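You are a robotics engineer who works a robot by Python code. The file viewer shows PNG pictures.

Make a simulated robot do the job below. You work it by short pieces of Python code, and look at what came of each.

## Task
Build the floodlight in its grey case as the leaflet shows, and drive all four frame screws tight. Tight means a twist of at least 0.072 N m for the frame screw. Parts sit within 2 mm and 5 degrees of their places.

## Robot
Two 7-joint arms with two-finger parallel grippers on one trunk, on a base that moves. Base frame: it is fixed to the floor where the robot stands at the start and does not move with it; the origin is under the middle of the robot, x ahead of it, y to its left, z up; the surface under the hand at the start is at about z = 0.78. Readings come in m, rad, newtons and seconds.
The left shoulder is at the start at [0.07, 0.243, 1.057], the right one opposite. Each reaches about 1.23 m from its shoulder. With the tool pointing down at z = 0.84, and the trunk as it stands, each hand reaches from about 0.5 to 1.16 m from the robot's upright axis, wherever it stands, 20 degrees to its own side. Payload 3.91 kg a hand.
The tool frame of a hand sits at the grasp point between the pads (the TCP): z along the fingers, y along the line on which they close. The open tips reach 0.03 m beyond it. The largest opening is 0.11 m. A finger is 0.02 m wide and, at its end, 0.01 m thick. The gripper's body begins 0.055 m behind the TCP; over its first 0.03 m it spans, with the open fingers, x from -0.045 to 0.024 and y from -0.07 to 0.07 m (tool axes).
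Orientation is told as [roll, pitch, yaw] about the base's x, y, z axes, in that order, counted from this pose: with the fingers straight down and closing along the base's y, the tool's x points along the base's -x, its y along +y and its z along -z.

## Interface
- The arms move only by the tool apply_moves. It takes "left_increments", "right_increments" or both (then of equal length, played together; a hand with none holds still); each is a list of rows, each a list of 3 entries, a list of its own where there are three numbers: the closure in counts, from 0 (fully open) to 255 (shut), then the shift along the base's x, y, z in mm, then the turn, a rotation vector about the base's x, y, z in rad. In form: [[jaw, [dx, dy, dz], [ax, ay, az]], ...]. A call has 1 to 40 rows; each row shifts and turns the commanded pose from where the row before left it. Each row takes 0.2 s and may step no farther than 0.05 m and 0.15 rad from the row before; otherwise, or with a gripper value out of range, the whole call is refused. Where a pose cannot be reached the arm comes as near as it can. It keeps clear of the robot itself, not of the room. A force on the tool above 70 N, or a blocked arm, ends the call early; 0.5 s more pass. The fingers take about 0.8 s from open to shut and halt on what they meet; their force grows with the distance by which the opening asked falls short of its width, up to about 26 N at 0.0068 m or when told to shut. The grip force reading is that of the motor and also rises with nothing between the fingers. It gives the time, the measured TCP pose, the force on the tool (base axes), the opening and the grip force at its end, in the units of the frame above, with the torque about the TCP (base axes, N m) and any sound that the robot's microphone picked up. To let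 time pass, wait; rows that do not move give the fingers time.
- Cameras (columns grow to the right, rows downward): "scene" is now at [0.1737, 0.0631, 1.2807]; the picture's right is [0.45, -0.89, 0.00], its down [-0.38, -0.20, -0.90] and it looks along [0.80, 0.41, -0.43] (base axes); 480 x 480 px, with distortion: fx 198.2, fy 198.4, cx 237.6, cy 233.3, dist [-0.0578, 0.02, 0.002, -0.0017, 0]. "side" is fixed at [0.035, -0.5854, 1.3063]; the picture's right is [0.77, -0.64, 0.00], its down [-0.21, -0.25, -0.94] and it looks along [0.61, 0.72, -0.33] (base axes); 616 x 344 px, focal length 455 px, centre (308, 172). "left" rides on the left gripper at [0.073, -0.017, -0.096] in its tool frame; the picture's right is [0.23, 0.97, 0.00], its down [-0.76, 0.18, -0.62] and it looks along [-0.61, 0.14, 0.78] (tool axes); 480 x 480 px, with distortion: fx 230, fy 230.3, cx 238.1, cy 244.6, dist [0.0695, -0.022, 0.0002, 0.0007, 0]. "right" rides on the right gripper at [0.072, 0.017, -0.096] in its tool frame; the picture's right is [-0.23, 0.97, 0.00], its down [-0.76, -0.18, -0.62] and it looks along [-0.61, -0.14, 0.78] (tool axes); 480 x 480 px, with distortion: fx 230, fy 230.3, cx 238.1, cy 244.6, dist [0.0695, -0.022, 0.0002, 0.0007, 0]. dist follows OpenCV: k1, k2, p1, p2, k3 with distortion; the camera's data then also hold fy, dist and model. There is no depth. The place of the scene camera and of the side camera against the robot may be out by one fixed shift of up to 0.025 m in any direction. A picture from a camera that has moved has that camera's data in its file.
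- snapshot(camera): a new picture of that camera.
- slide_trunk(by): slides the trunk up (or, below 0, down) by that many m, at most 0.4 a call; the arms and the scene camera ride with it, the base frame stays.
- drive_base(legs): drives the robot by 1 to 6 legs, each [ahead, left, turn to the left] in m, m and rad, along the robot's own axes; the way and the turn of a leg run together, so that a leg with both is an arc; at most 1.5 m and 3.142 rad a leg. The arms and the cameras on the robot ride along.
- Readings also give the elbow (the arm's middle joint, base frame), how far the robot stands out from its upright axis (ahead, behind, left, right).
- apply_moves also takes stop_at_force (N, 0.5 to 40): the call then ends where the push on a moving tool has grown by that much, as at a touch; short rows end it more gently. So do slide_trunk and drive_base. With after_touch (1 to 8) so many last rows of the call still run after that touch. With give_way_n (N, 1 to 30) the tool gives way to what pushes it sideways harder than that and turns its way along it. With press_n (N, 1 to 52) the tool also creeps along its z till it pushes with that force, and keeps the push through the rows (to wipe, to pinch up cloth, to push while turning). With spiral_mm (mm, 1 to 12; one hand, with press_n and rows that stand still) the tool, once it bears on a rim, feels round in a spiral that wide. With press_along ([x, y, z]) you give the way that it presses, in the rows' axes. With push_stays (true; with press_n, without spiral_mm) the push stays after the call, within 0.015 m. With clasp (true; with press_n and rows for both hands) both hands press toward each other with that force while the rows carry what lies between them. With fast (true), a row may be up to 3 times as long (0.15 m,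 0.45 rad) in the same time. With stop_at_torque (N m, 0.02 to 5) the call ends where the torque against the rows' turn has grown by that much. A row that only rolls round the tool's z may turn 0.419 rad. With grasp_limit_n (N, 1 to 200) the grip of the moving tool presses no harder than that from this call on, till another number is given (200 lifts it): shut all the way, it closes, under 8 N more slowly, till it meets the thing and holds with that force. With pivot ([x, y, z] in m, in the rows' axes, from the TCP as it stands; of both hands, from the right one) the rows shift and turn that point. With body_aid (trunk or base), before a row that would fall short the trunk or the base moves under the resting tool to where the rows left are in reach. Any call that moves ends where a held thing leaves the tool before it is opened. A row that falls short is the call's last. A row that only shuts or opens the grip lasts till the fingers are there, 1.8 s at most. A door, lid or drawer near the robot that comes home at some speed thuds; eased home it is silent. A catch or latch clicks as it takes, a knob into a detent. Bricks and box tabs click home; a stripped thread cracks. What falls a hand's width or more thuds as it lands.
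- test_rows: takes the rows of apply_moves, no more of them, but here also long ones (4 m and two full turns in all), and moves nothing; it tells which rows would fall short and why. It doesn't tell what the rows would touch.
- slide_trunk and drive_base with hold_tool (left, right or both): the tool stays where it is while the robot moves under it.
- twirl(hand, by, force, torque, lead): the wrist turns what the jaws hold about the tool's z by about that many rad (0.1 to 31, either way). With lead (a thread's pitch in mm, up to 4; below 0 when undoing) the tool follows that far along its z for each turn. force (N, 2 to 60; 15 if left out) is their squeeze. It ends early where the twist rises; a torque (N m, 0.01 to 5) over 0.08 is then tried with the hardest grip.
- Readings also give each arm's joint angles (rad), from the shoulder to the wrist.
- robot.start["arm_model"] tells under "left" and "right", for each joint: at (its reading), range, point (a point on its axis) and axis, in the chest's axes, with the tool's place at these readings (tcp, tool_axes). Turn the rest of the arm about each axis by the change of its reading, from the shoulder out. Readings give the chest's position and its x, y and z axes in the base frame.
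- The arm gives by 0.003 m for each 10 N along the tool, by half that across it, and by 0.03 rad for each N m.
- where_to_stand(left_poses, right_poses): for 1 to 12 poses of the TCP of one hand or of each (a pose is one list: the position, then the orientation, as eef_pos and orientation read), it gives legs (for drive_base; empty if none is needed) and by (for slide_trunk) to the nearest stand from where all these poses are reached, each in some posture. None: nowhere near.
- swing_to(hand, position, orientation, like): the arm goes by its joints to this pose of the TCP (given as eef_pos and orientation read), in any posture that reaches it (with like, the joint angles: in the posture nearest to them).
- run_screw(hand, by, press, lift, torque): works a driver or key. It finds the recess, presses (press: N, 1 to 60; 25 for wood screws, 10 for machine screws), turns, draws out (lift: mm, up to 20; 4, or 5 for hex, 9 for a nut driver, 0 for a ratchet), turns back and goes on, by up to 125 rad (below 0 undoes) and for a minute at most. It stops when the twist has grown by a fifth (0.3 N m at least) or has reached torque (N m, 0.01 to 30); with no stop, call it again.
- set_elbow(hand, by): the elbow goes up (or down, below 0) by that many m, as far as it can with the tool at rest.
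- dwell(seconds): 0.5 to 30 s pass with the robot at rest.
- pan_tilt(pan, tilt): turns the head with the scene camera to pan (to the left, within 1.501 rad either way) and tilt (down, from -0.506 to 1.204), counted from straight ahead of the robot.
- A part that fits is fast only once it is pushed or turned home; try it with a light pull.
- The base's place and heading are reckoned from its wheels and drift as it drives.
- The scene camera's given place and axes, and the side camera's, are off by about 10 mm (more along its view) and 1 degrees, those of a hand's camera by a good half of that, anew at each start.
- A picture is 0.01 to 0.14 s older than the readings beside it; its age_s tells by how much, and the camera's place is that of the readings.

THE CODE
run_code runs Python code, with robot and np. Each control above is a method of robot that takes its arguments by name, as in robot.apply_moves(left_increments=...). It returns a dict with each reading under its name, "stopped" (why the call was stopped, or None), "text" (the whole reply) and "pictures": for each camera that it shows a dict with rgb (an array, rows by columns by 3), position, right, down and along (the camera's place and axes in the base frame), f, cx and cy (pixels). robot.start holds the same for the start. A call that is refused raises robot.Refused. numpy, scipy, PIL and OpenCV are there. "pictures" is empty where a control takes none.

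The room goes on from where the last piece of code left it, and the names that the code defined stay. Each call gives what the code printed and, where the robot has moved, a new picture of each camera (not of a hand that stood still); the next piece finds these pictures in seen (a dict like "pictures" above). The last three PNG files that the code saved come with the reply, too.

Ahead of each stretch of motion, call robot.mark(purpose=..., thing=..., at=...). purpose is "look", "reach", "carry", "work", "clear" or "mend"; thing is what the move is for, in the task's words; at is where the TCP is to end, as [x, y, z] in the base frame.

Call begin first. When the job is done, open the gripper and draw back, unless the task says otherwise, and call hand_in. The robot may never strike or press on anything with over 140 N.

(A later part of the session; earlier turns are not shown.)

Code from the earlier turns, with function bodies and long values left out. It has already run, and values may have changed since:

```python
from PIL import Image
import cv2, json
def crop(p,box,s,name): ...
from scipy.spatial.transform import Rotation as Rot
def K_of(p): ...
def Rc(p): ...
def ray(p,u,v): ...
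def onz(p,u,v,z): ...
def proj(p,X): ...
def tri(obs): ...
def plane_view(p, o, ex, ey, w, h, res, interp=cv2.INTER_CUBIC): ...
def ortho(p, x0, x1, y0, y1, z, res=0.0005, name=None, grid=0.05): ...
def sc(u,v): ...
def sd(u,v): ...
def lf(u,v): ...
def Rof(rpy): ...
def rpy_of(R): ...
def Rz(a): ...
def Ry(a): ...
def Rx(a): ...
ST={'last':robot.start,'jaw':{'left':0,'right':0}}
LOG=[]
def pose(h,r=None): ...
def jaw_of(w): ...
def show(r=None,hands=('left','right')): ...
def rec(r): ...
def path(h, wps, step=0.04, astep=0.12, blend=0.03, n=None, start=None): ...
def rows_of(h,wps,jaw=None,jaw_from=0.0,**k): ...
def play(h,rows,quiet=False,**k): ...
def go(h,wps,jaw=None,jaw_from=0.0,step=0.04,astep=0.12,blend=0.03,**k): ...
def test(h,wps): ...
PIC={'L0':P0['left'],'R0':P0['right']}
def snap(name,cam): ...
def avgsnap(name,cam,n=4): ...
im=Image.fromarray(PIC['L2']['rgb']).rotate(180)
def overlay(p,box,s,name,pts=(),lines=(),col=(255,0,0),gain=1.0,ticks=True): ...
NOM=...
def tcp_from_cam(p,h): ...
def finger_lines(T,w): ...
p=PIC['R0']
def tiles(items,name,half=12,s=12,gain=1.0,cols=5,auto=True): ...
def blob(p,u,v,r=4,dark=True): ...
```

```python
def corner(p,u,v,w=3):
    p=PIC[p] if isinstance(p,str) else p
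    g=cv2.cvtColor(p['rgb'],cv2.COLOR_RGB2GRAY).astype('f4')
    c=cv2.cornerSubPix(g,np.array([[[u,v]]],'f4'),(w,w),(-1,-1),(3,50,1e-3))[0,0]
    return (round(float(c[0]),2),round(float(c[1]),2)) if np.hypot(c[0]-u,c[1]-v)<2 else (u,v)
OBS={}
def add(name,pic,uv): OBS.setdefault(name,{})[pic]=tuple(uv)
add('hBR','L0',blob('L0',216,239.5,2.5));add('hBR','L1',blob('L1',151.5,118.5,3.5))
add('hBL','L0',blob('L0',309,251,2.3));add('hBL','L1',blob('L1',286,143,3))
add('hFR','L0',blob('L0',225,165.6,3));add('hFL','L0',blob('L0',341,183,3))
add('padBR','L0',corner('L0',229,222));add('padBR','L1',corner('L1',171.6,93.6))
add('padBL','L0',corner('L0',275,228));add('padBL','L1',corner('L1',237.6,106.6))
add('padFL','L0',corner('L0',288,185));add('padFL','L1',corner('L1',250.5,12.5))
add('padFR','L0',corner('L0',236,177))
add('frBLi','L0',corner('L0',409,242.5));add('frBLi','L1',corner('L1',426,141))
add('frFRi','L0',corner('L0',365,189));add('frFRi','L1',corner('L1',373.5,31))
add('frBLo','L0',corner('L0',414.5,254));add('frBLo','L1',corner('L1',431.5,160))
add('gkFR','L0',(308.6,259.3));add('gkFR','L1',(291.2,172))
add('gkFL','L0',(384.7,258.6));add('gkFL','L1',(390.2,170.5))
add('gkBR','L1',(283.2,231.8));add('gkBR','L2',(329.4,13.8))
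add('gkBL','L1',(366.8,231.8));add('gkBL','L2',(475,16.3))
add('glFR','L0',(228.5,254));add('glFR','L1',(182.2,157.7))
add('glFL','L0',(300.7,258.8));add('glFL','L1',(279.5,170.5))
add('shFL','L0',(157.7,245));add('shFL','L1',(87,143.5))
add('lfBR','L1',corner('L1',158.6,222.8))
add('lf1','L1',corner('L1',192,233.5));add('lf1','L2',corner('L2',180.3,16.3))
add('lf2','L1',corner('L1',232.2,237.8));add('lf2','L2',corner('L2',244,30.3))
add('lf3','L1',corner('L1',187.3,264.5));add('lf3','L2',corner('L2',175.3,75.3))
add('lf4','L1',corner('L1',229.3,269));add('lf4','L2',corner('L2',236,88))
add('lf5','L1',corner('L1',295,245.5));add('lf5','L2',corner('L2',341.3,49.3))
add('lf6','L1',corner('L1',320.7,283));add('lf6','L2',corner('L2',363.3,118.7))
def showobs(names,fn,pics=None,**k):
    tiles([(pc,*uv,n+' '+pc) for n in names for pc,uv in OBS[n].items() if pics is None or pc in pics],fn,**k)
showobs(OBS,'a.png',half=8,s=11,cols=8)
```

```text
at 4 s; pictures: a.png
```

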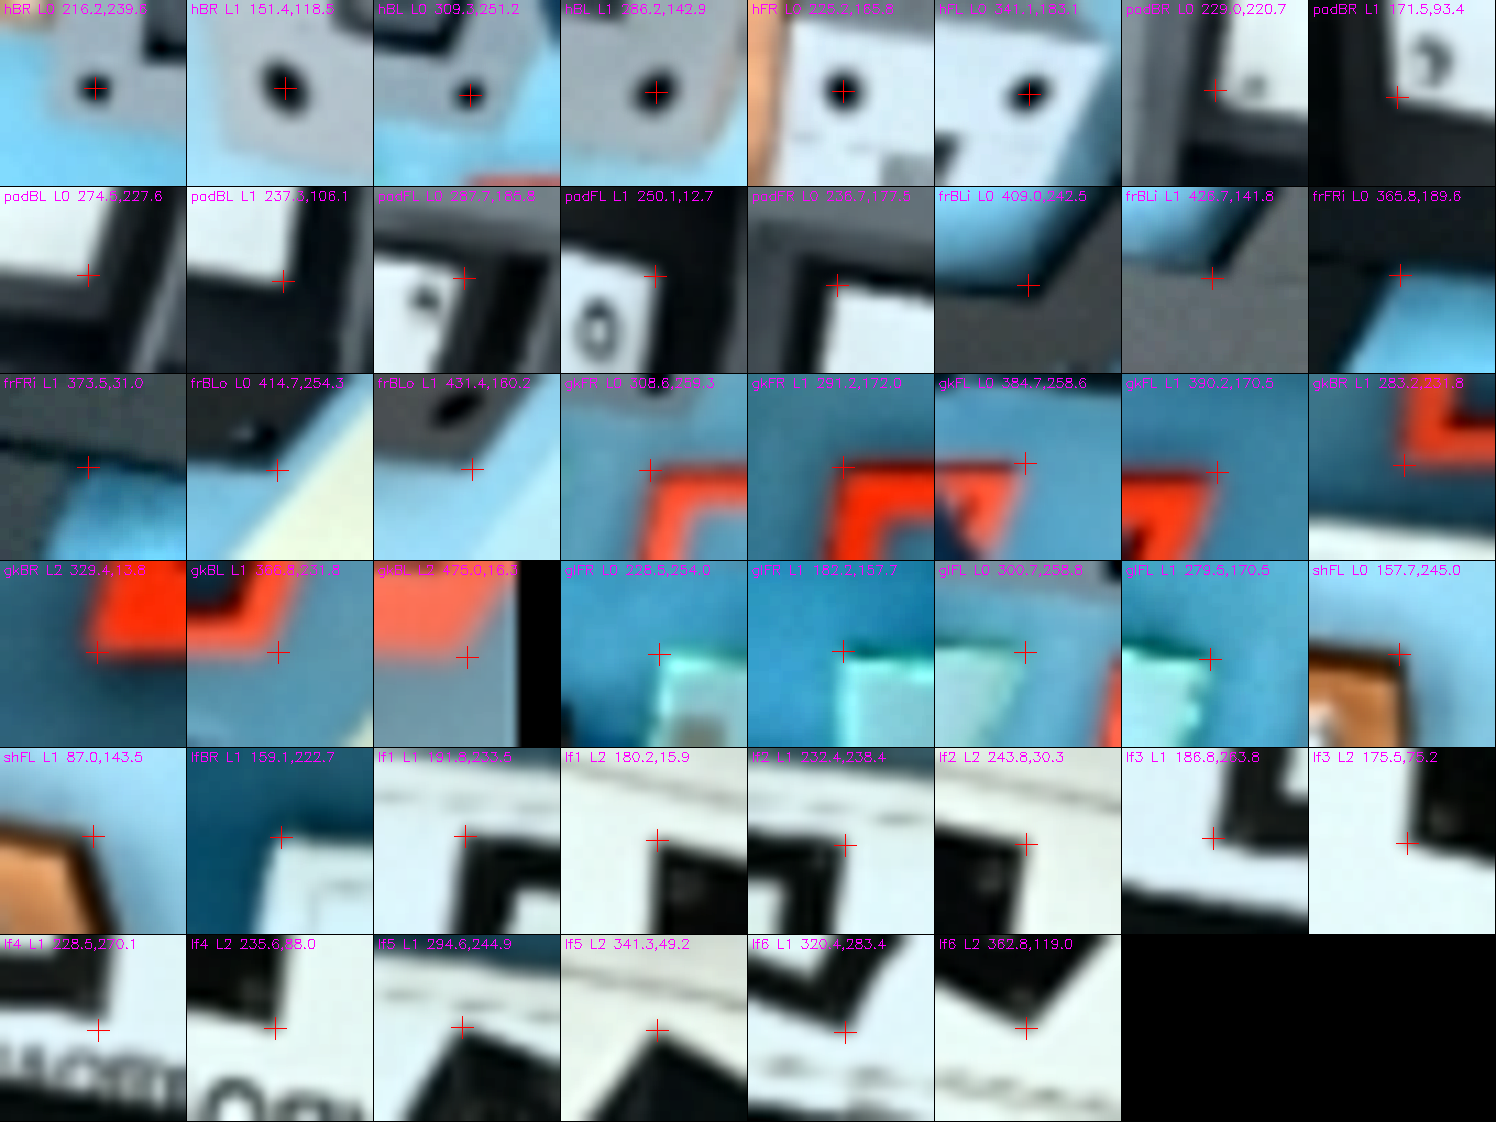

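```python
from scipy.optimize import least_squares
add('padBR','L0',(229,221.8));add('lf4','L1',(229.3,269.2));add('lf3','L1',(187.4,264.3));add('gkBR','L2',(328.6,14.2));add('gkBL','L2',(474.5,16.8));add('gkFL','L1',(390.2,170.0))
for k in('L0','L1','L2'): PIC[k]['cam']='left'
PIC['R0']['cam']='right'
FING={'left':[((.01,-.055,.03),(150.6,173.6)),((-.01,-.055,.03),(150.7,202.2)),((.01,.055,.03),(324.6,211.2)),((-.01,.055,.03),(312.4,234.4))],
      'right':[((.01,-.055,.03),(151,205.6)),((-.01,-.055,.03),(163.7,230)),((.01,.055,.03),(333.8,166)),((-.01,.055,.03),(332.7,197))]}
BOLT={'left':[(78,277.5),(166.8,289.8),(345.3,316.7),(411.5,327.5)],'right':[(54.5,327.8),(126.5,317),(325.5,288.6),(427.8,276)]}
def projc(Y,p):
    Y=np.atleast_2d(Y);x=Y[:,0]/Y[:,2];y=Y[:,1]/Y[:,2];d=p['dist'];r2=x*x+y*y;k=1+d[0]*r2+d[1]*r2*r2
    return np.c_[(x*k+2*d[2]*x*y+d[3]*(r2+2*x*x))*p['f']+p['cx'],(y*k+d[2]*(r2+2*y*y)+2*d[3]*x*y)*p['fy']+p['cy']]
rv=lambda v:cv2.Rodrigues(np.array(v,float))[0]
HE={'left':np.zeros(6),'right':np.zeros(6)}
def he(h,e=None):
    e=HE[h] if e is None else e; return NOM[h][0]+e[:3],rv(e[3:])@NOM[h][1]
def cam_of(p,e=None,d=None,T=None):
    p=PIC[p] if isinstance(p,str) else p
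    h=p['cam']
    if T is None:
        if 'T' not in p: p['T']=tcp_from_cam(p,h)
        T=p['T']
    t,R=T
    if d is not None: t=t+d[:3];R=rv(d[3:])@R
    a,B=he(h,e);C=R@B;q=dict(p);q.update(position=t+R@a,right=C[:,0],down=C[:,1],along=C[:,2],T=(t,R));return q
def BA(OBS,extra=None,fsig=0.7,psig=0.001,rsig=0.002,verbose=True,X0=None,single=()):
    names=[n for n in OBS if len(OBS[n])>1 or n in single];pics=sorted({p for n in names for p in OBS[n]})
    Xi=[(X0 or {}).get(n) if n in (X0 or {}) else (tri([(cam_of(p),*uv) for p,uv in OBS[n].items()])[0] if len(OBS[n])>1 else onz(cam_of(list(OBS[n])[0]),*list(OBS[n].values())[0],0.81)) for n in names]
    x0=np.r_[HE['left'],HE['right'],0,0,0,0.024,-0.065,0.02,0.04,np.zeros(6*len(pics)),np.ravel(Xi)]
    idx={p:([i for i,n in enumerate(names) if p in OBS[n]],np.array([OBS[n][p] for n in names if p in OBS[n]])) for p in pics}
    def unp(x): return {'left':x[:6],'right':x[6:12]},x[12:19],x[19:19+6*len(pics)].reshape(-1,6),x[19+6*len(pics):].reshape(-1,3)
    def f(x,rep=False):
        E,g,Dl,X=unp(x);r=[g[:3]/0.0005]
        for h in E:
            a,B=he(h,E[h]);r+=[E[h][:3]/0.004,E[h][3:]/0.008]
            Q=np.array([q for q,_ in FING[h]]);Q=Q+np.sign(Q)*g[:3]
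            e=projc((Q-a)@B,PIC['L0'])-np.array([u for _,u in FING[h]]);r.append(e.ravel()/fsig)
            Q=np.array([[g[3],y,g[4]] for y in(-g[6],-g[5],g[5],g[6])])
            e2=projc((Q-a)@B,PIC['L0'])-np.array(BOLT[h]);r.append(e2.ravel()/0.7)
            if rep: print(h,'finger res',e.ravel().round(1),'bolt',e2.ravel().round(1))
        for p,d in zip(pics,Dl):
            c=cam_of(p,E[PIC[p]['cam']],d);i,uv=idx[p]
            e=projc((X[i]-c['position'])@Rc(c),c)-uv;r+=[e.ravel()/0.4,d[:3]/psig,d[3:]/rsig]
            if rep: print(p,'rms %.2f'%np.sqrt((e**2).mean()),'d',(d*1000).round(1),[(names[j],q.round(1)) for j,q in zip(i,e) if np.abs(q).max()>0.9])
        if extra: r.append(np.array(extra(dict(zip(names,X)))))
        return np.concatenate(r)
    s=least_squares(f,x0,loss='soft_l1',f_scale=2,x_scale=0.001)
    E,g,Dl,X=unp(s.x)
    if verbose:
        f(s.x,True);sd_=np.sqrt(np.diag(np.linalg.pinv(s.jac.T@s.jac)))
        print('HE',s.x[:12]*1000,'\nsd',(sd_[:12]*1000).round(1),'g',g)
    return E,dict(zip(pics,Dl)),dict(zip(names,X))
def ex(X):
    r=[(X['hBR'][2]-X['hBL'][2])/0.0002,(X['hFR'][2]-X['hBL'][2])/0.0002,(X['hFL'][2]-X['hBL'][2])/0.0002]+[(X['padBR'][2]-X[k][2])/0.0002 for k in('padBL','padFL','padFR')]
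    r+=list((X['hBR']-X['hBL']-X['hFR']+X['hFL'])[:2]/0.0002); r.append(np.dot(X['hBR']-X['hBL'],X['hBR']-X['hFR'])/0.16/0.0002)
    return r
E,DL,X=BA(OBS,ex,single=('hFR','hFL','padFR'))
for n in X: print(n,X[n])
for k in('L0','L1','L2'): print(k,(PIC[k]['tcp'][0]-PIC[k]['T'][0])*1000)
```

```text
left finger res [-0.  -0.2  0.2  0.1  0.2 -0.  -0.3  0. ] bolt [-0.   0.1 -0.  -0.1  0.1  0.1 -0.1 -0. ]
right finger res [-0.3 -0.1  0.2  0.   0.2  0.2  0.   0. ] bolt [ 0.   0.2  0.  -0.1 -0.1  0.1  0.  -0.3]
L0 rms 0.15 d [-0.5  0.7 -0.2  0.9  1.1  0.5] []
L1 rms 0.12 d [ 0.8 -1.1  0.1 -1.5 -1.4 -0.4] []
L2 rms 0.08 d [-0.2  0.3  0.   0.6  0.3  0.3] []
HE [-0.8393 -0.4942 -5.5003 -0.4984  1.9485 -0.9086 -5.0174 -2.2818 -1.4287  5.7508 -4.9689 -3.9003] 
sd [0.8 0.5 1.3 2.6 4.3 2.5 0.8 0.5 1.2 2.5 4.9 3. ] g [-0.0005 -0.      0.0001  0.0234 -0.0627  0.0247  0.0449]
hBR [0.594  0.598  0.8244]
hBL [0.5813 0.773  0.8244]
hFR [0.4595 0.5882 0.8244]
hFL [0.4467 0.7632 0.8244]
padBR [0.5676 0.6162 0.7991]
padBL [0.561  0.7007 0.7991]
padFL [0.4775 0.6949 0.7991]
padFR [0.4826 0.6105 0.7991]
frBLi [0.5515 0.9902 0.7717]
frFRi [0.4613 0.8323 0.7836]
frBLo [0.5717 1.0123 0.7799]
gkFR [0.642  0.8129 0.7706]
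gkFL [0.6017 0.969  0.7722]
gkBR [0.7563 0.8408 0.7905]
gkBL [0.7178 0.9984 0.7894]
glFR [0.6524 0.6321 0.7889]
glFL [0.6415 0.7918 0.7756]
shFL [0.6754 0.4836 0.7726]
lf1 [0.8063 0.6613 0.7909]
lf2 [0.7983 0.7449 0.7915]
lf3 [0.841  0.6638 0.8454]
lf4 [0.8322 0.7478 0.847 ]
lf5 [0.7863 0.8779 0.7891]
lf6 [0.8203 0.9372 0.8535]
L0 [-0.6943  1.451   1.2238]
L1 [ 0.9142 -0.6042  0.4957]
L2 [-1.2123  1.7162  1.3766]
at 4 s; pictures: none, as the robot has not moved
```

```python
HE.update(E)
def C(p): return cam_of(p,None,DL.get(p))
def caseframe(X,pre='h'):
    H=[X[pre+k] for k in('BR','BL','FR','FL')];c=np.mean(H,0);b=(H[1]-H[0]+H[3]-H[2]);a=(H[0]-H[2]+H[1]-H[3])
    yaw=(np.arctan2(-b[0],b[1])*1.7+np.arctan2(a[1],a[0]))/2.7;return c,yaw
CC,CY=caseframe(X);print(CC,CY)
def cw(a,b,z=0): return CC+Rz(CY)@np.array([a,b,z])
def wc(P_): return Rz(CY).T@(np.array(P_)-CC)
def oview(p,c,yaw,ha,hb,res=0.0002,name=None,grid=0.01,gain=1.0,R=None):
    R=Rz(yaw) if R is None else R
    im=plane_view(p,np.array(c)+R@np.array([ha,hb,0]),-R[:,1],-R[:,0],2*hb,2*ha,res)
    im=np.clip(im.astype(float)*gain,0,255).astype('u1').copy()
    na,nb=int(ha/grid),int(hb/grid)
    for i in range(-na,na+1):
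        r=int(round((ha-i*grid)/res));cv2.putText(im,'%d'%round(i*grid*1000),(2,r+4),0,0.38,(255,255,0),1)
        for j in range(-nb,nb+1):
            cc=int(round((hb-j*grid)/res));cv2.drawMarker(im,(cc,r),(255,0,0) if i==0 and j==0 else (255,255,0),cv2.MARKER_CROSS,9 if i==0 and j==0 else 3,1)
            if i==0: cv2.putText(im,'%d'%round(j*grid*1000),(cc-10,12),0,0.38,(255,255,0),1)
    if name: Image.fromarray(im).save(name)
    return im
oview(C('L0'),CC,CY,0.085,0.105,0.0002,'a.png',gain=1.5)
oview(C('L1'),CC,CY,0.085,0.105,0.0002,'b.png',gain=1.5)
def t2(a,b,pa='L0',pb='L1'):
    x,e=tri([(C(pa),*a),(C(pb),*b)]);return (wc(x)*1000).round(1),e
print('ledge BR',t2((225,232.8),(162.7,106.7)))
print('ledge BL',t2((303.3,241.8),(279,128.5)))
print('divider B',t2((279.2,238.8),(242.3,122.3)))
print('recess BR',t2((220.3,236.3),(155.7,112.7)))
print('bay BL',t2((301,231.3),(275.8,112)))
print('bay FL',t2((317.3,191),(296.5,24.5)))
for uv,z in(((182.2,157.9),.7889),((279.5,170.5),.7756),((182.0,219.2),.7889),((262.6,225.7),.7756)): print(onz(C('L1'),*uv,z))
# finger outer profile, in plane x=+0.01 and x=0.007 of tool
p=C('L2');t,R=p['T']
ims=[oview(p,t+R@np.array([xx,-0.06,0]),0,0.045,0.03,0.0001,None,0.005,2.2,R=R@np.array([[0,0,1],[0,1,0],[-1,0,0.]])) for xx in(0.01,0.007)]
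Image.fromarray(np.hstack(ims)).save('c.png')
```

```text
[0.5204 0.6806 0.8244] 0.0728132422527868
ledge BR (array([ 52.8, -73.6,  -3.8]), [array([-0.1,  0.1]), array([ 0.2, -0.1])])
ledge BL (array([ 55.5,  75.1, -11.4]), [array([ 0.3, -0.1]), array([-0.4,  0.2])])
divider B (array([54. , 26.6, -7.9]), [array([-0.4,  0.2]), array([ 0.6, -0.4])])
recess BR (array([ 59.6, -81.5,  -0.3]), [array([-0.3,  0.2]), array([ 0.4, -0.3])])
bay BL (array([ 40. ,  67.5, -22. ]), [array([ 0.1, -0. ]), array([-0.2,  0.1])])
bay FL (array([-40.9,  67.2, -22.7]), [array([-0.2,  0.1]), array([ 0.3, -0.2])])
[0.6526 0.6323 0.7889]
[0.6416 0.7916 0.7756]
[0.7757 0.6388 0.7889]
[0.7629 0.8002 0.7756]
at 4 s; pictures: a.png, b.png, c.png
```

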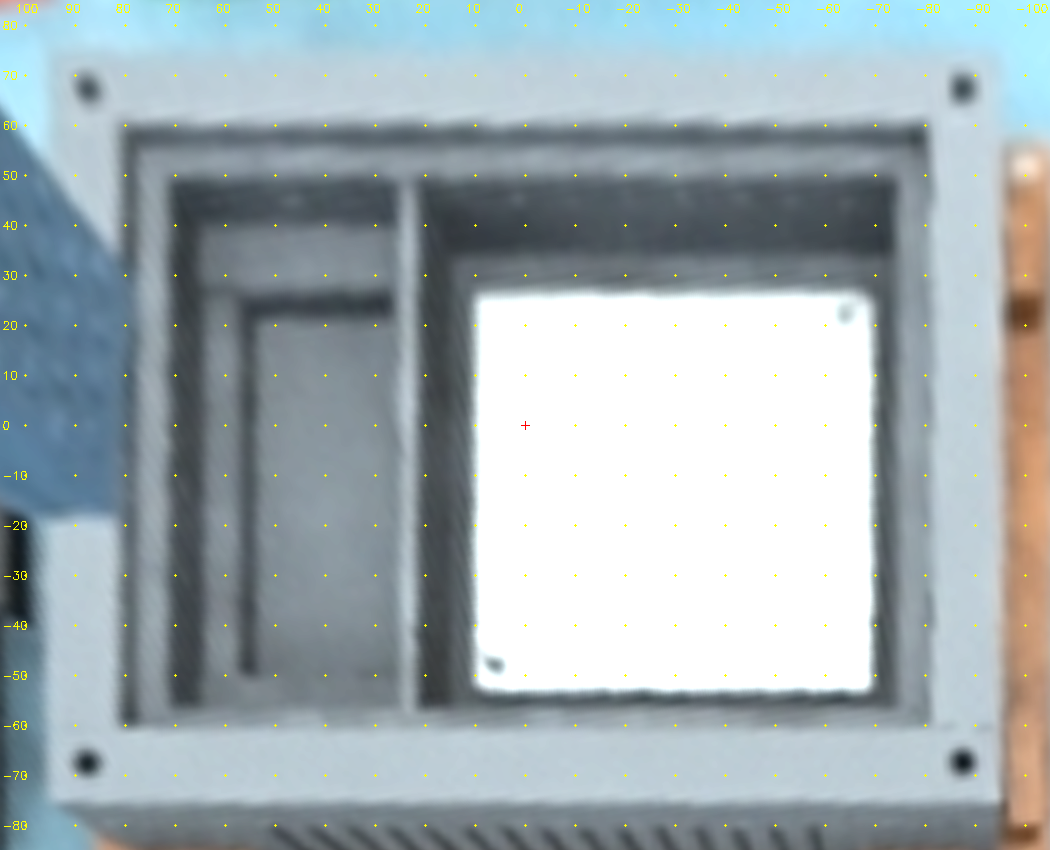

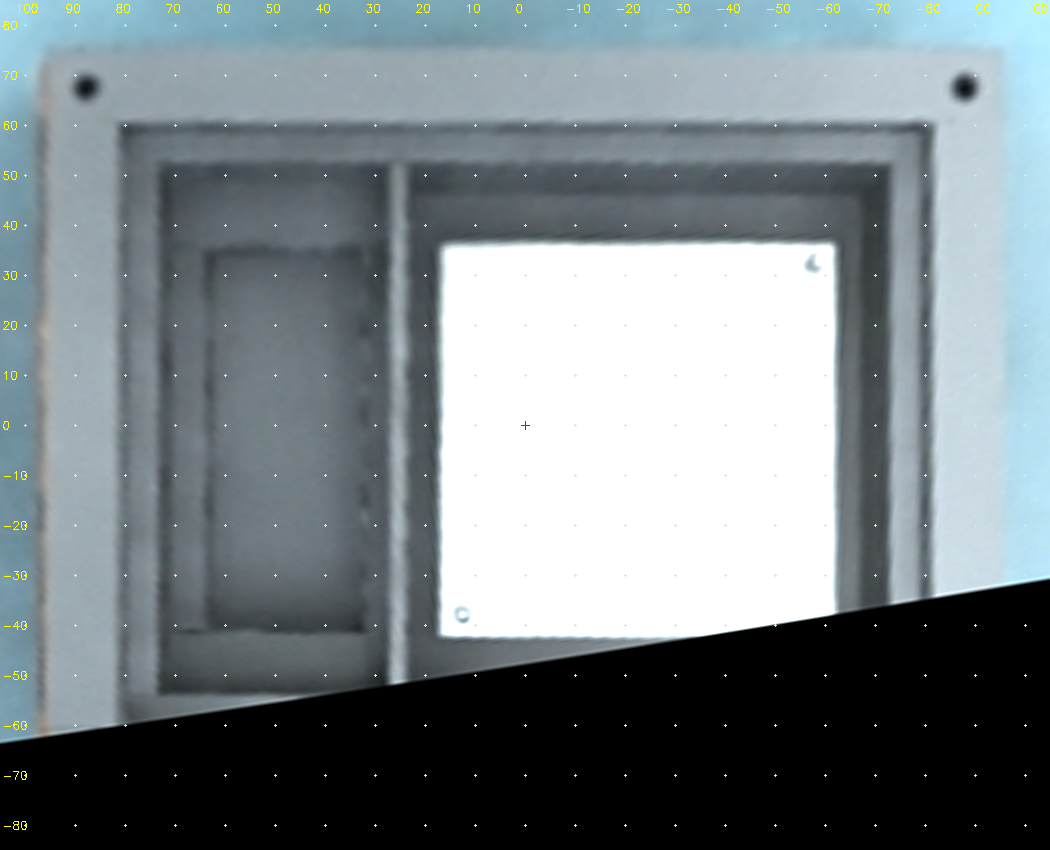

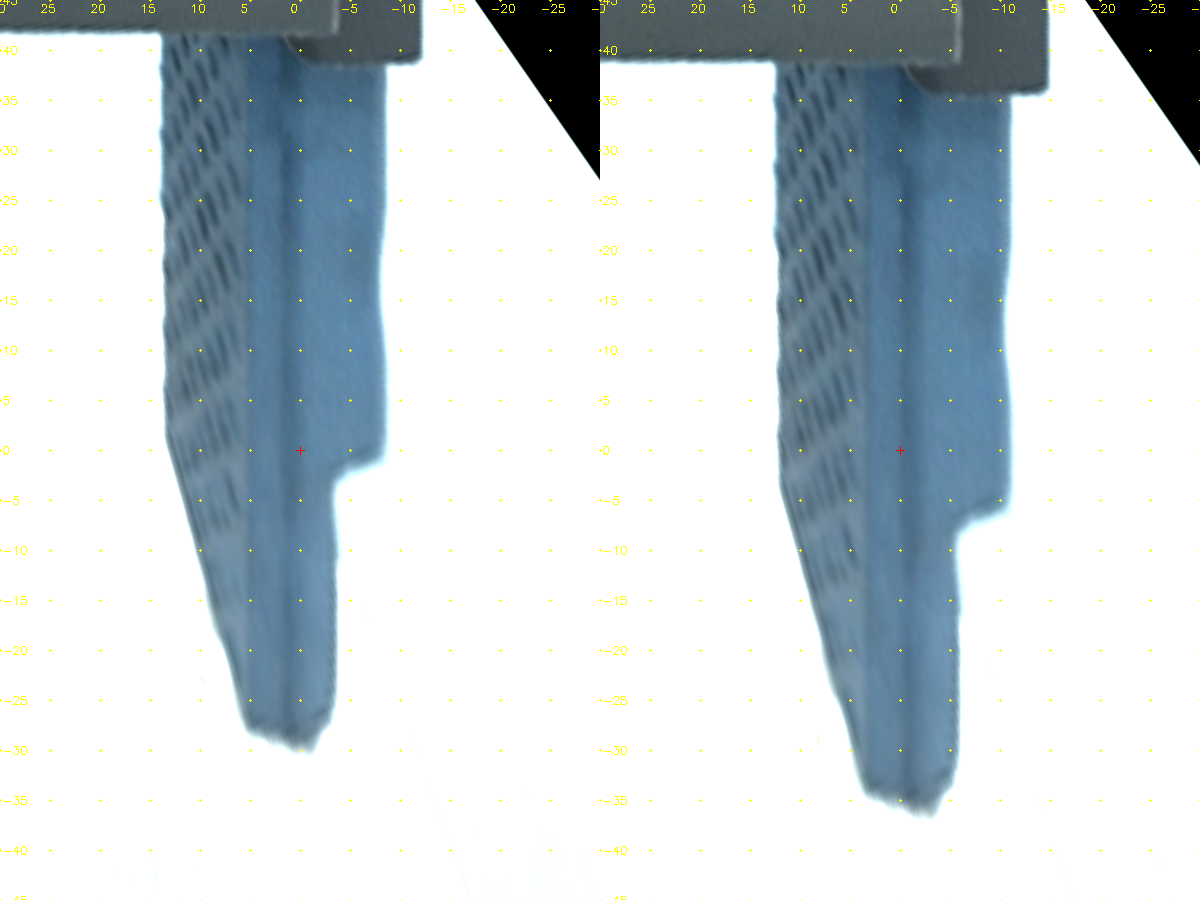

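```python
wps=[([0.72,0.58,1.0],Rof([0,-0.15,1.3])),([0.75,0.538,0.88],Rof([0,0,1.865]))]
t=test('left',wps)
if 'every row' in t['text']:
    robot.mark(purpose='reach',thing='LED driver',at=[0.75,0.538,0.812])
    r=go('left',wps,blend=0.06)
    p=avgsnap('L3','left',3)
    print(tcp_from_cam(p,'left')[0],rpy_of(tcp_from_cam(p,'left')[1]))
    overlay(p,(0,0,480,310),3.2,'a.png')
```

```text
every row is in reach
t 8.7 stopped: None
  left [0.7501, 0.5366, 0.8788] [0.005, 0.0, 1.869] F [-0.9, -0.9, -0.3] T [-0.02, 0.02, 0.0] w 0.1099 g 0.2 q [-0.885, 2.03, 0.709, 1.733, 1.819, -1.302, 2.328]
   left joints allow a turn about the tool's z of [5.236, -0.698]
[0.7498 0.5358 0.8789] [0.0052 0.0011 1.8663]
at 9 s; pictures: scene, left, side, a.png
```

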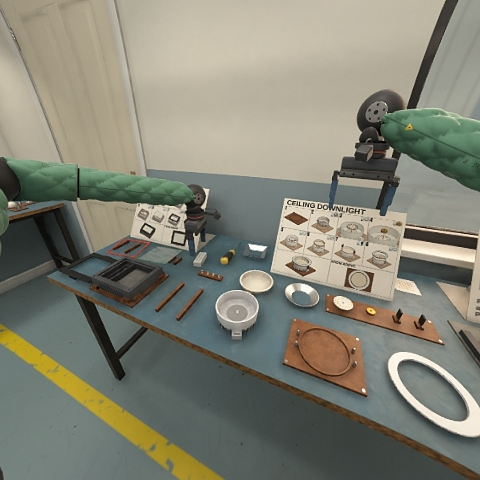

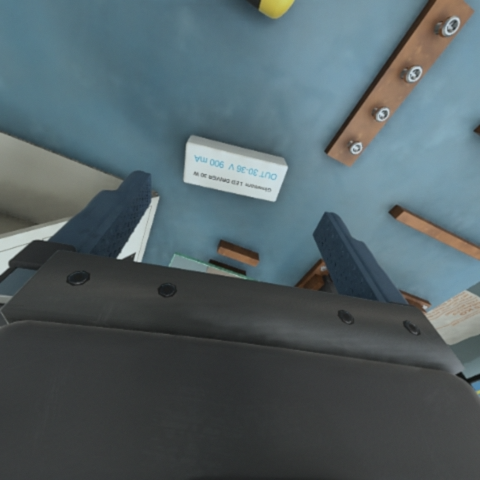

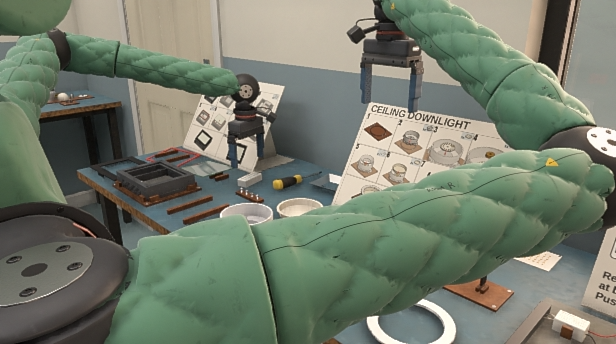

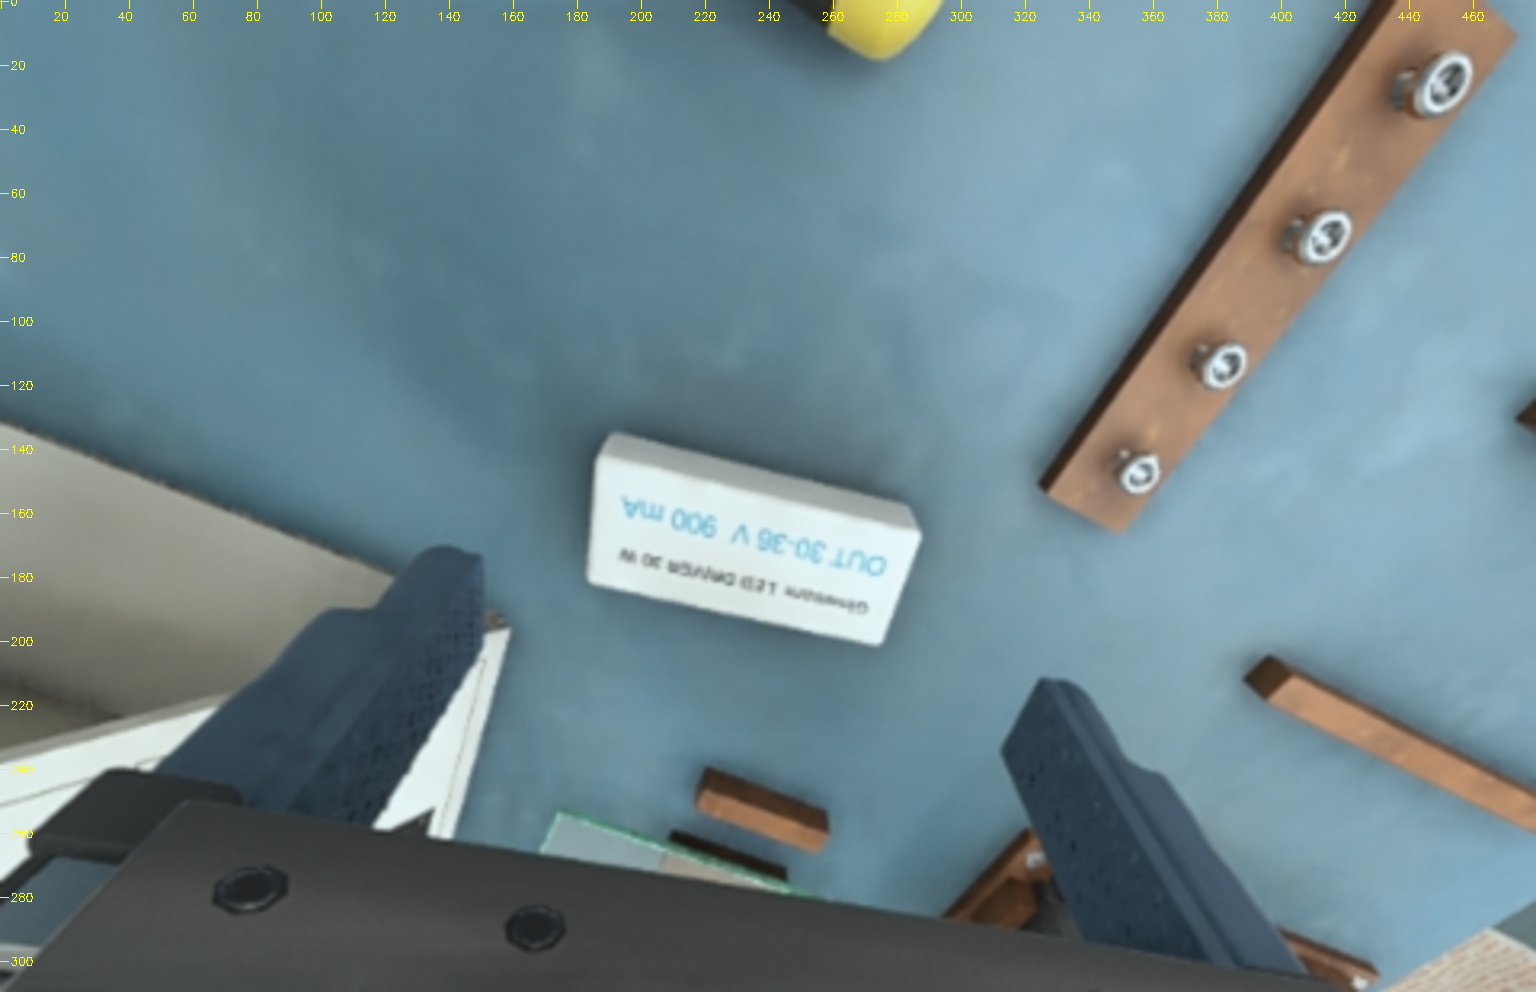

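```python
for n,a,b in(('s1',(20.2,145.0),(451.3,25.6)),('s2',(38.3,147.7),(414.2,73.6)),('s3',(55.7,150.7),(382.3,113.8)),('s4',(73.2,154.0),(355.3,147.4))):
    add(n,'L1',a);add(n,'L3',b)
add('lfBR','L3',(159.2,195.6))
add('glBR','L1',(182.2,219.2));add('glBR','L3',(174,253.6))
add('dFRt','L1',(103,182.6));add('dFRt','L3',(287.9,166.6))
add('dFRb','L1',(106.8,176.0));add('dFRb','L3',(283.8,157.4))
add('shBL','L1',(91,160.2));add('shBL','L3',(326.6,154.8))
add('shFR','L1',(10.8,132.8));add('shFR','L3',(474.2,10.8))
showobs(['s1','s2','s3','s4','lfBR','glBR','dFRt','dFRb','shBL','shFR'],'a.png',half=12,s=9,cols=6)
E,DL,X=BA(OBS,ex,single=('hFR','hFL','padFR'));HE.update(E)
for n in X: print(n,X[n])
CC,CY=caseframe(X);print(CC,CY)
zt=X['dFRt'][2]
Q=np.array([onz(C('L3'),*uv,zt) for uv in[(287.9,166.6),(275,201.6),(183,181.5),(185.7,142.2)]]);print(Q,Q.mean(0))
dl=Q[3]+Q[2]-Q[0]-Q[1];dw=Q[1]+Q[2]-Q[0]-Q[3];print(np.linalg.norm(dl)/2,np.linalg.norm(dw)/2,np.arctan2(dl[1],dl[0]))
oview(C('L3'),Q.mean(0),np.arctan2(dl[1],dl[0]),0.05,0.04,0.0002,'b.png');
```

```text
left finger res [ 0.  -0.2  0.2  0.1  0.2 -0.  -0.2  0. ] bolt [-0.   0.1 -0.1 -0.1  0.1  0.1 -0.1  0. ]
right finger res [-0.3 -0.1  0.2  0.   0.2  0.2  0.   0.1] bolt [ 0.   0.3  0.  -0.1 -0.1  0.1 -0.  -0.3]
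L0 rms 0.15 d [-0.6  0.7 -0.2  0.9  1.2  0.5] []
L1 rms 0.22 d [ 0.6 -1.2  0.1 -1.7 -1.2 -0.3] [('shBL', array([-1. , -0.4]))]
L2 rms 0.08 d [-0.1  0.3  0.   0.5  0.2  0.3] []
L3 rms 0.16 d [ 0.1  0.1  0.1  0.3  0.  -0.1] []
HE [-0.6995 -0.3993 -5.5566  0.1443  1.3213 -0.4836 -4.8869 -2.3348 -1.4854  5.4964 -5.5459 -4.112 ] 
sd [0.7 0.5 1.1 2.  3.3 2.3 0.8 0.5 1.1 2.4 4.3 2.9] g [-0.0005 -0.      0.0001  0.0236 -0.0629  0.0246  0.0448]
hBR [0.5937 0.5978 0.825 ]
hBL [0.581  0.7725 0.825 ]
hFR [0.4593 0.5881 0.825 ]
hFL [0.4466 0.7627 0.825 ]
padBR [0.5673 0.616  0.7997]
padBL [0.5607 0.7004 0.7997]
padFL [0.4773 0.6946 0.7997]
padFR [0.4825 0.6103 0.7997]
frBLi [0.5513 0.9893 0.7722]
frFRi [0.4613 0.8318 0.7841]
frBLo [0.5716 1.0113 0.7805]
gkFR [0.6416 0.8123 0.7713]
gkFL [0.6014 0.9681 0.7728]
gkBR [0.7572 0.8409 0.7894]
gkBL [0.7187 0.9992 0.7879]
glFR [0.652  0.6318 0.7895]
glFL [0.6411 0.7912 0.7762]
shFL [0.6749 0.4835 0.7733]
lfBR [0.8008 0.5937 0.7839]
lf1 [0.807  0.6608 0.7902]
lf2 [0.7991 0.7446 0.7907]
lf3 [0.8416 0.6633 0.8449]
lf4 [0.833  0.7475 0.8463]
lf5 [0.7873 0.8781 0.7879]
lf6 [0.8215 0.9378 0.8523]
s1 [0.689  0.4023 0.7976]
s2 [0.687  0.4261 0.7972]
s3 [0.6854 0.4499 0.7971]
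s4 [0.6842 0.4739 0.7972]
glBR [0.7663 0.6401 0.7995]
dFRt [0.7208 0.5093 0.801 ]
dFRb [0.7209 0.5086 0.7811]
shBL [0.694  0.4895 0.7863]
shFR [0.6786 0.3881 0.7881]
[0.5201 0.6803 0.825 ] 0.07265635626816776
[[0.7207 0.5092 0.801 ]
 [0.7115 0.5387 0.801 ]
 [0.7871 0.5614 0.801 ]
 [0.7962 0.5324 0.801 ]] [0.7539 0.5354 0.801 ]
0.07896823520304579 0.03065943095113717 0.2948999813345971
at 9 s; pictures: a.png, b.png
```

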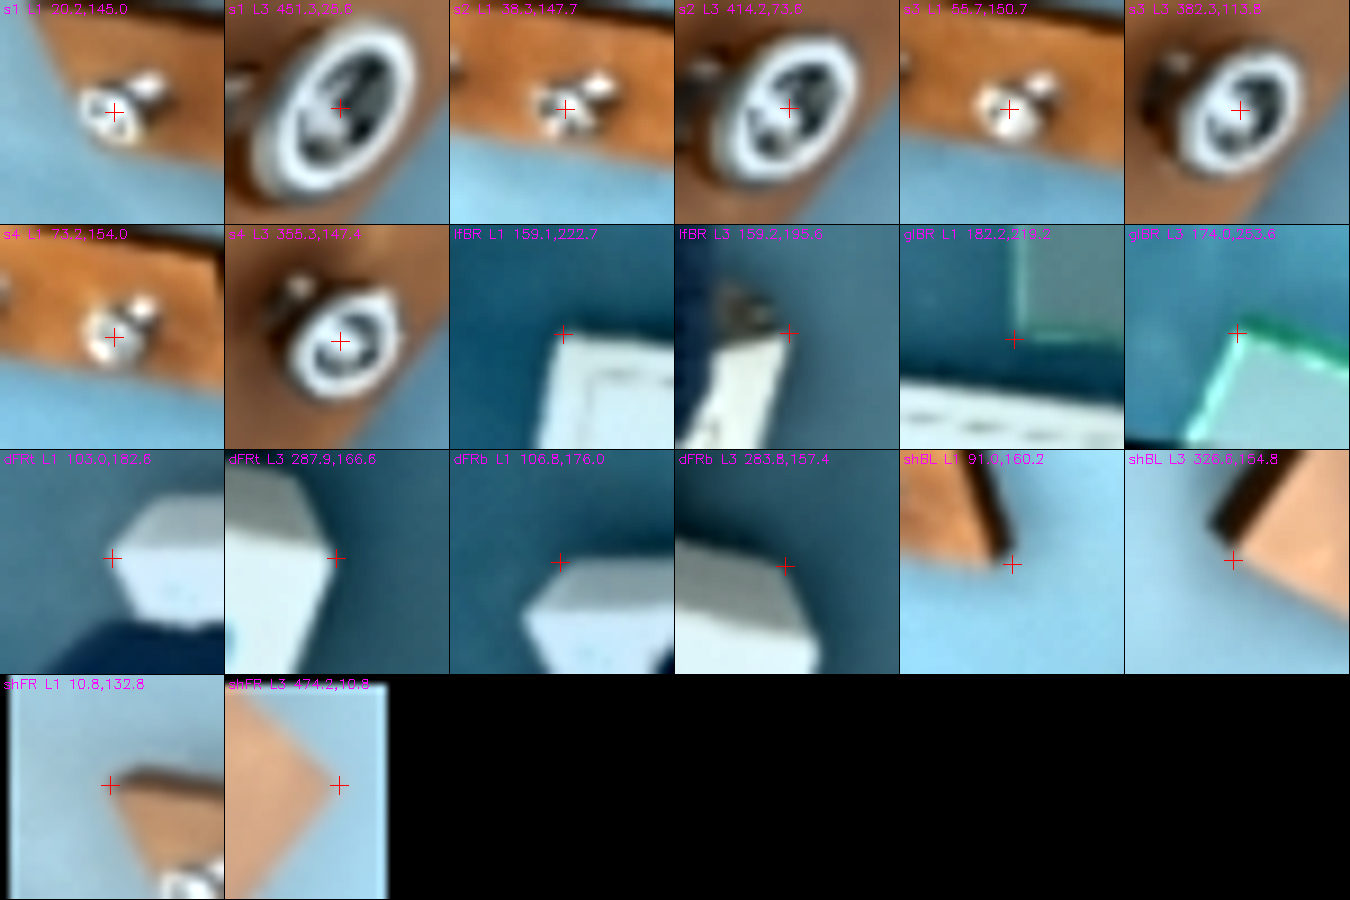

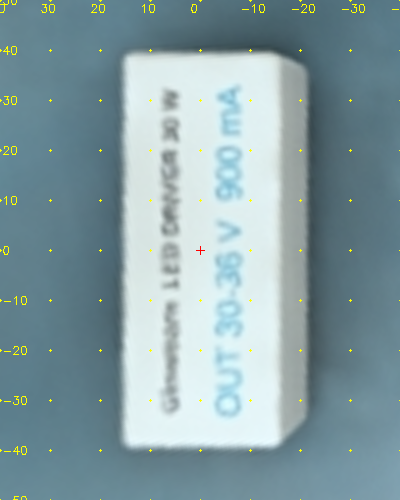

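```python
CUR={}
def reading(h,r=None):
    r=r or ST['last']; return np.array(r[h+'_eef_pos'],float),Rof(r[h+'_orientation'])
def pose(h):
    if h not in CUR: CUR[h]=tcp_from_cam(robot.snapshot(camera=h)['pictures'][h],h)
    return CUR[h]
_rec=rec
def rec(r):
    CUR.clear(); return _rec(r)
def snap(name,cam):
    p=robot.snapshot(camera=cam)['pictures'][cam]
    if cam in('left','right'): p['tcp']=reading(cam); p['w']=ST['last'][cam+'_width']; p['T']=tcp_from_cam(p,cam); p['q']=ST['last'][cam+'_joint angles']
    p['cam']=cam; PIC[name]=p; return p
def grip(h,j,n=1,**k): return play(h,[[int(j),[0,0,0],[0,0,0]]]*n,**k)
def down(yaw): return Rof([0,0,yaw])
def pp(h): t,R=pose(h);print('  cam-TCP',h,t,rpy_of(R))
G=np.array([0.7539,0.5359,0.819])
r=go('left',[(G,down(0.295+np.pi/2))],jaw=jaw_of(0.097),step=0.025);pp('left')
if not r['stopped'] and abs(r['left_ft_force'][2])<4:
    r=grip('left',jaw_of(0.070));pp('left')
    p=avgsnap('L4','left',2)
    if 0.072<r['left_width']<0.084:
        robot.mark(purpose='carry',thing='LED driver',at=list(cw(0,0.0507,0.012)))
        r=go('left',[(G+[0,0,0.075],None),(cw(0,0.0507,0.075),down(CY+np.pi/2)),(cw(0,0.0507,0.055),None)],blend=0.03);pp('left')
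        p=avgsnap('L5','left',3)
        overlay(p,(0,0,480,310),3.2,'a.png')
```

```text
t 10.2 stopped: None
  left [0.7549, 0.5369, 0.8187] [-0.003, 0.001, 1.865] F [0.2, -0.4, 0.0] T [-0.01, -0.02, -0.02] w 0.0968 g 0.2 q [-0.906, 2.087, 0.588, 1.719, 1.838, -1.154, 2.32]
   left joints allow a turn about the tool's z of [5.236, -0.698]
  cam-TCP left [0.7569 0.5362 0.8189] [-0.0027  0.0012  1.8674]
t 11.0 stopped: None
  left [0.7541, 0.5358, 0.8194] [-0.001, 0.001, 1.865] F [-0.7, 0.7, -0.2] T [0.01, -0.05, 0.02] w 0.0794 g 24.1 q [-0.904, 2.087, 0.588, 1.719, 1.838, -1.154, 2.32]
   left_mean force [-0.25, -0.24, 0.28]
   right_mean force [0.17, -0.14, 0.05]
   left joints allow a turn about the tool's z of [5.236, -0.698]
  cam-TCP left [0.7546 0.5355 0.8178] [-0.0002  0.0034  1.8668]
t 14.0 stopped: stopped in row 13 (left hand): the held thing left the tool; the commanded pose is now the measured one
  left [0.5187, 0.7317, 0.8825] [-0.002, -0.005, 1.64] F [-0.2, 0.2, 0.5] T [0.0, 0.01, -0.01] w 0.0698 g 0.0 q [-0.525, 1.293, 0.777, 1.932, 1.412, -1.862, 1.805]
   left joints allow a turn about the tool's z of [4.712, -1.222]
   stopped in row 13 (left hand) the held thing left the tool; the commanded pose is now the measured one
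  cam-TCP left [0.518  0.7298 0.8812] [-0.0024 -0.0034  1.6403]
at 14 s; pictures: scene, left, side, a.png
```

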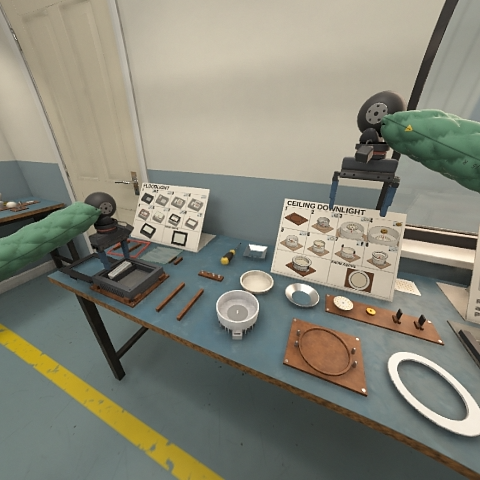

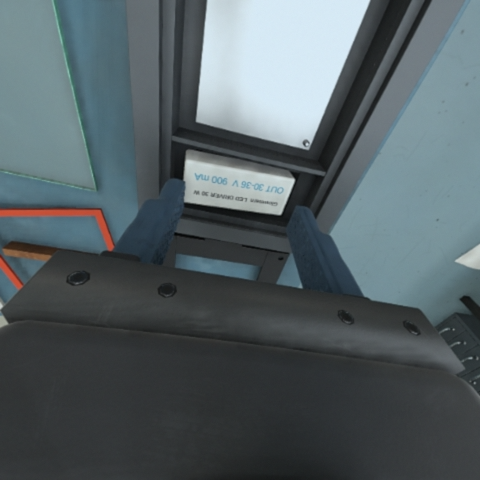

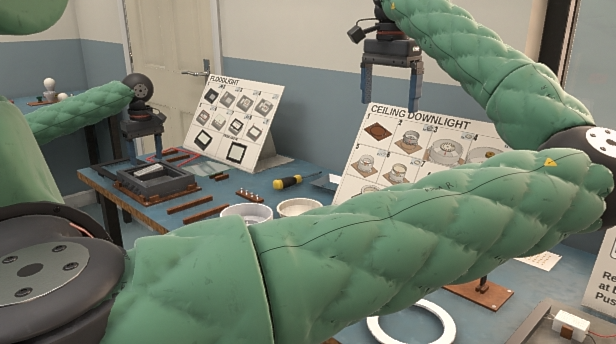

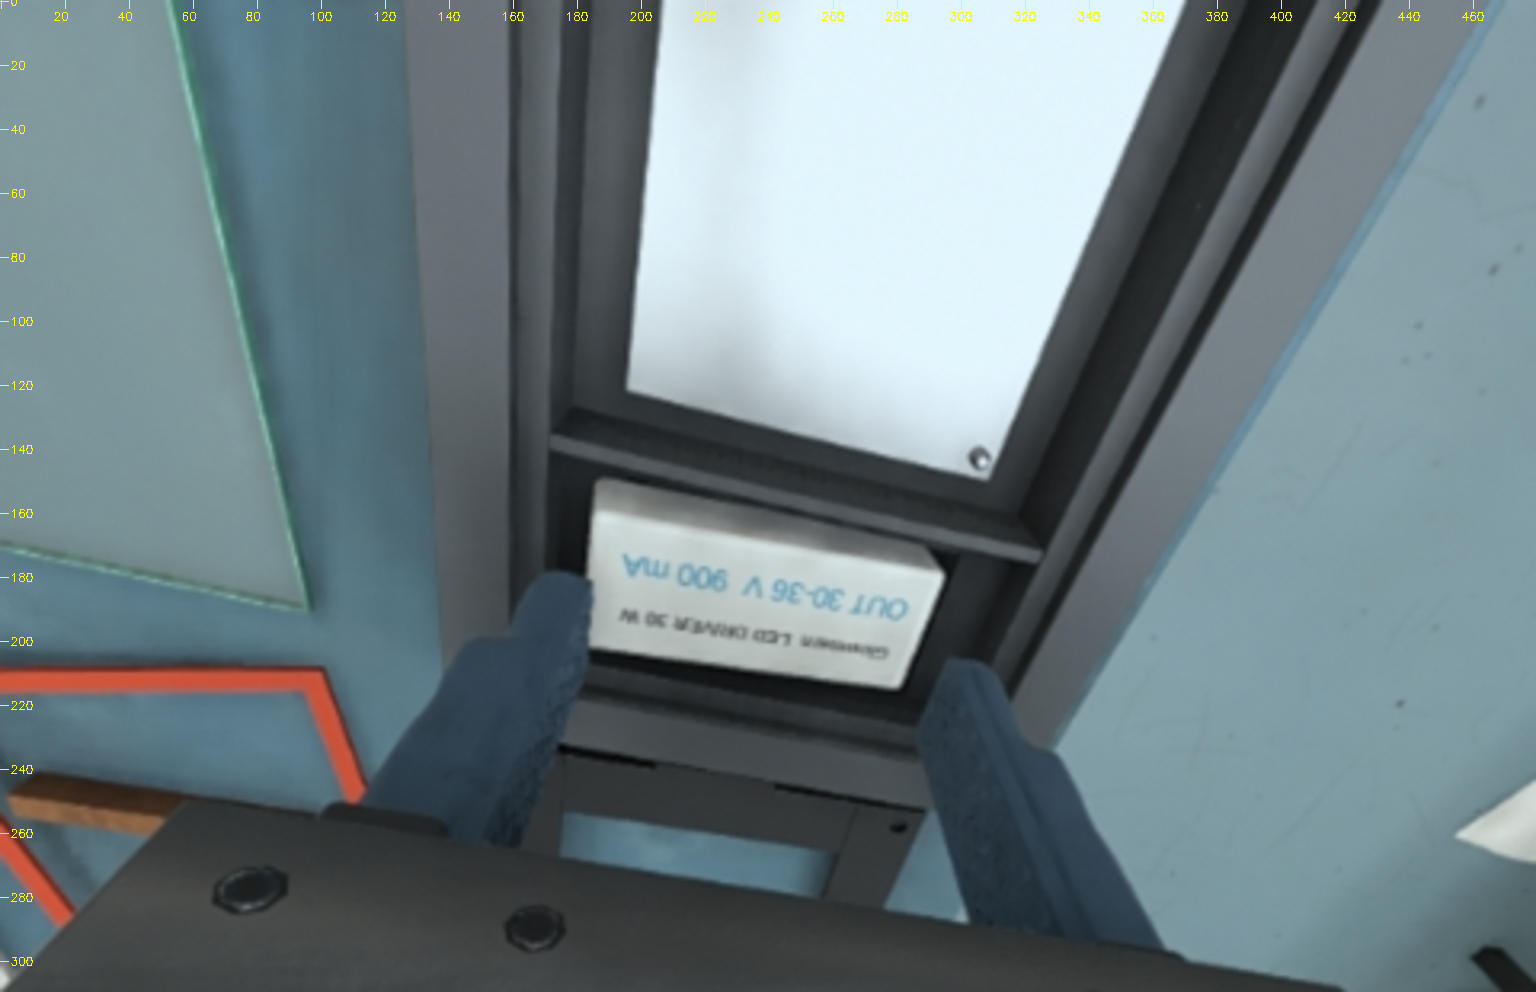

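```python
print(LOG[-1]['text'])
def box_lines(c,R,hx,hy,z0,z1):
    q=lambda z:[np.array(c)+R@np.array([sx*hx,sy*hy,z]) for sx,sy in((1,1),(1,-1),(-1,-1),(-1,1),(1,1))]
    a,b=q(z0),q(z1)
    return [a] if z0==z1 else [a,b]+[[a[i],b[i]] for i in range(4)]
overlay(C('L4'),(100,110,400,310),5,'a.png',lines=box_lines([0.7539,0.5354,0.801],Rz(0.295),0.0395,0.0155,0,-0.02))
def case_lines(c=None,yaw=None):
    c=CC if c is None else c;R=Rz(CY if yaw is None else yaw)
    return box_lines(c,R,.075,.095,0,0)+box_lines(c,R,.0608,.0812,0,0)+box_lines(c,R,.054,.074,-.006,-.006)+box_lines(c+R@[0,-.025,0],R,.0423,.0423,-.0253,-.0253)+box_lines(c+R@[0,.0507,0],R,.0407,.0167,-.022,-.022)
overlay(C('L5'),(100,70,400,280),5,'b.png',lines=case_lines(),gain=1.6)
ims=[overlay(seen['side'],(100,130,210,210),7,None),overlay(seen['scene'],(75,230,185,310),7,None)]
Image.fromarray(np.hstack(ims)).save('c.png')
```

```text
time: 14.0
left_eef_pos: [0.5187, 0.7317, 0.8825]
left_orientation: [-0.002, -0.005, 1.64]
left_ft_force: [-0.2, 0.2, 0.5]
left_ft_torque: [0.0, 0.01, -0.01]
left_width: 0.0698
left_grasp_force: 0.0
left_joint angles: [-0.525, 1.293, 0.777, 1.932, 1.412, -1.862, 1.805]
left_elbow: [0.0313, 0.7693, 0.9395]
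right_eef_pos: [0.7554, 0.0146, 1.127]
right_orientation: [-0.001, 0.002, 0.001]
right_ft_force: [-0.5, -1.0, -0.1]
right_ft_torque: [0.0, 0.0, 0.02]
right_width: 0.11
right_grasp_force: 0.0
right_joint angles: [1.649, 0.384, -1.161, 1.627, -1.47, 2.0, -1.862]
right_elbow: [0.5816, -0.414, 1.1128]
left joints allow a turn about the tool's z of: [4.712, -1.222]
trunk travel left (down, up): [-0.502, 0.438]
robot x, y, heading: [0.0003, -0.0035, 0.004]
stands out: [0.813, 0.27, 0.852, 0.5]
chest position: [0.008, 0.0048, 1.0553]
chest axes: [[1.0, 0.0001, -0.0076], [-0.0001, 1.0, -0.0042], [0.0076, 0.0042, 1.0]]
head pan, tilt: [0.469, 0.438]
stopped in row 13 (left hand): the held thing left the tool; the commanded pose is now the measured one
at 14 s; pictures: a.png, b.png, c.png
```

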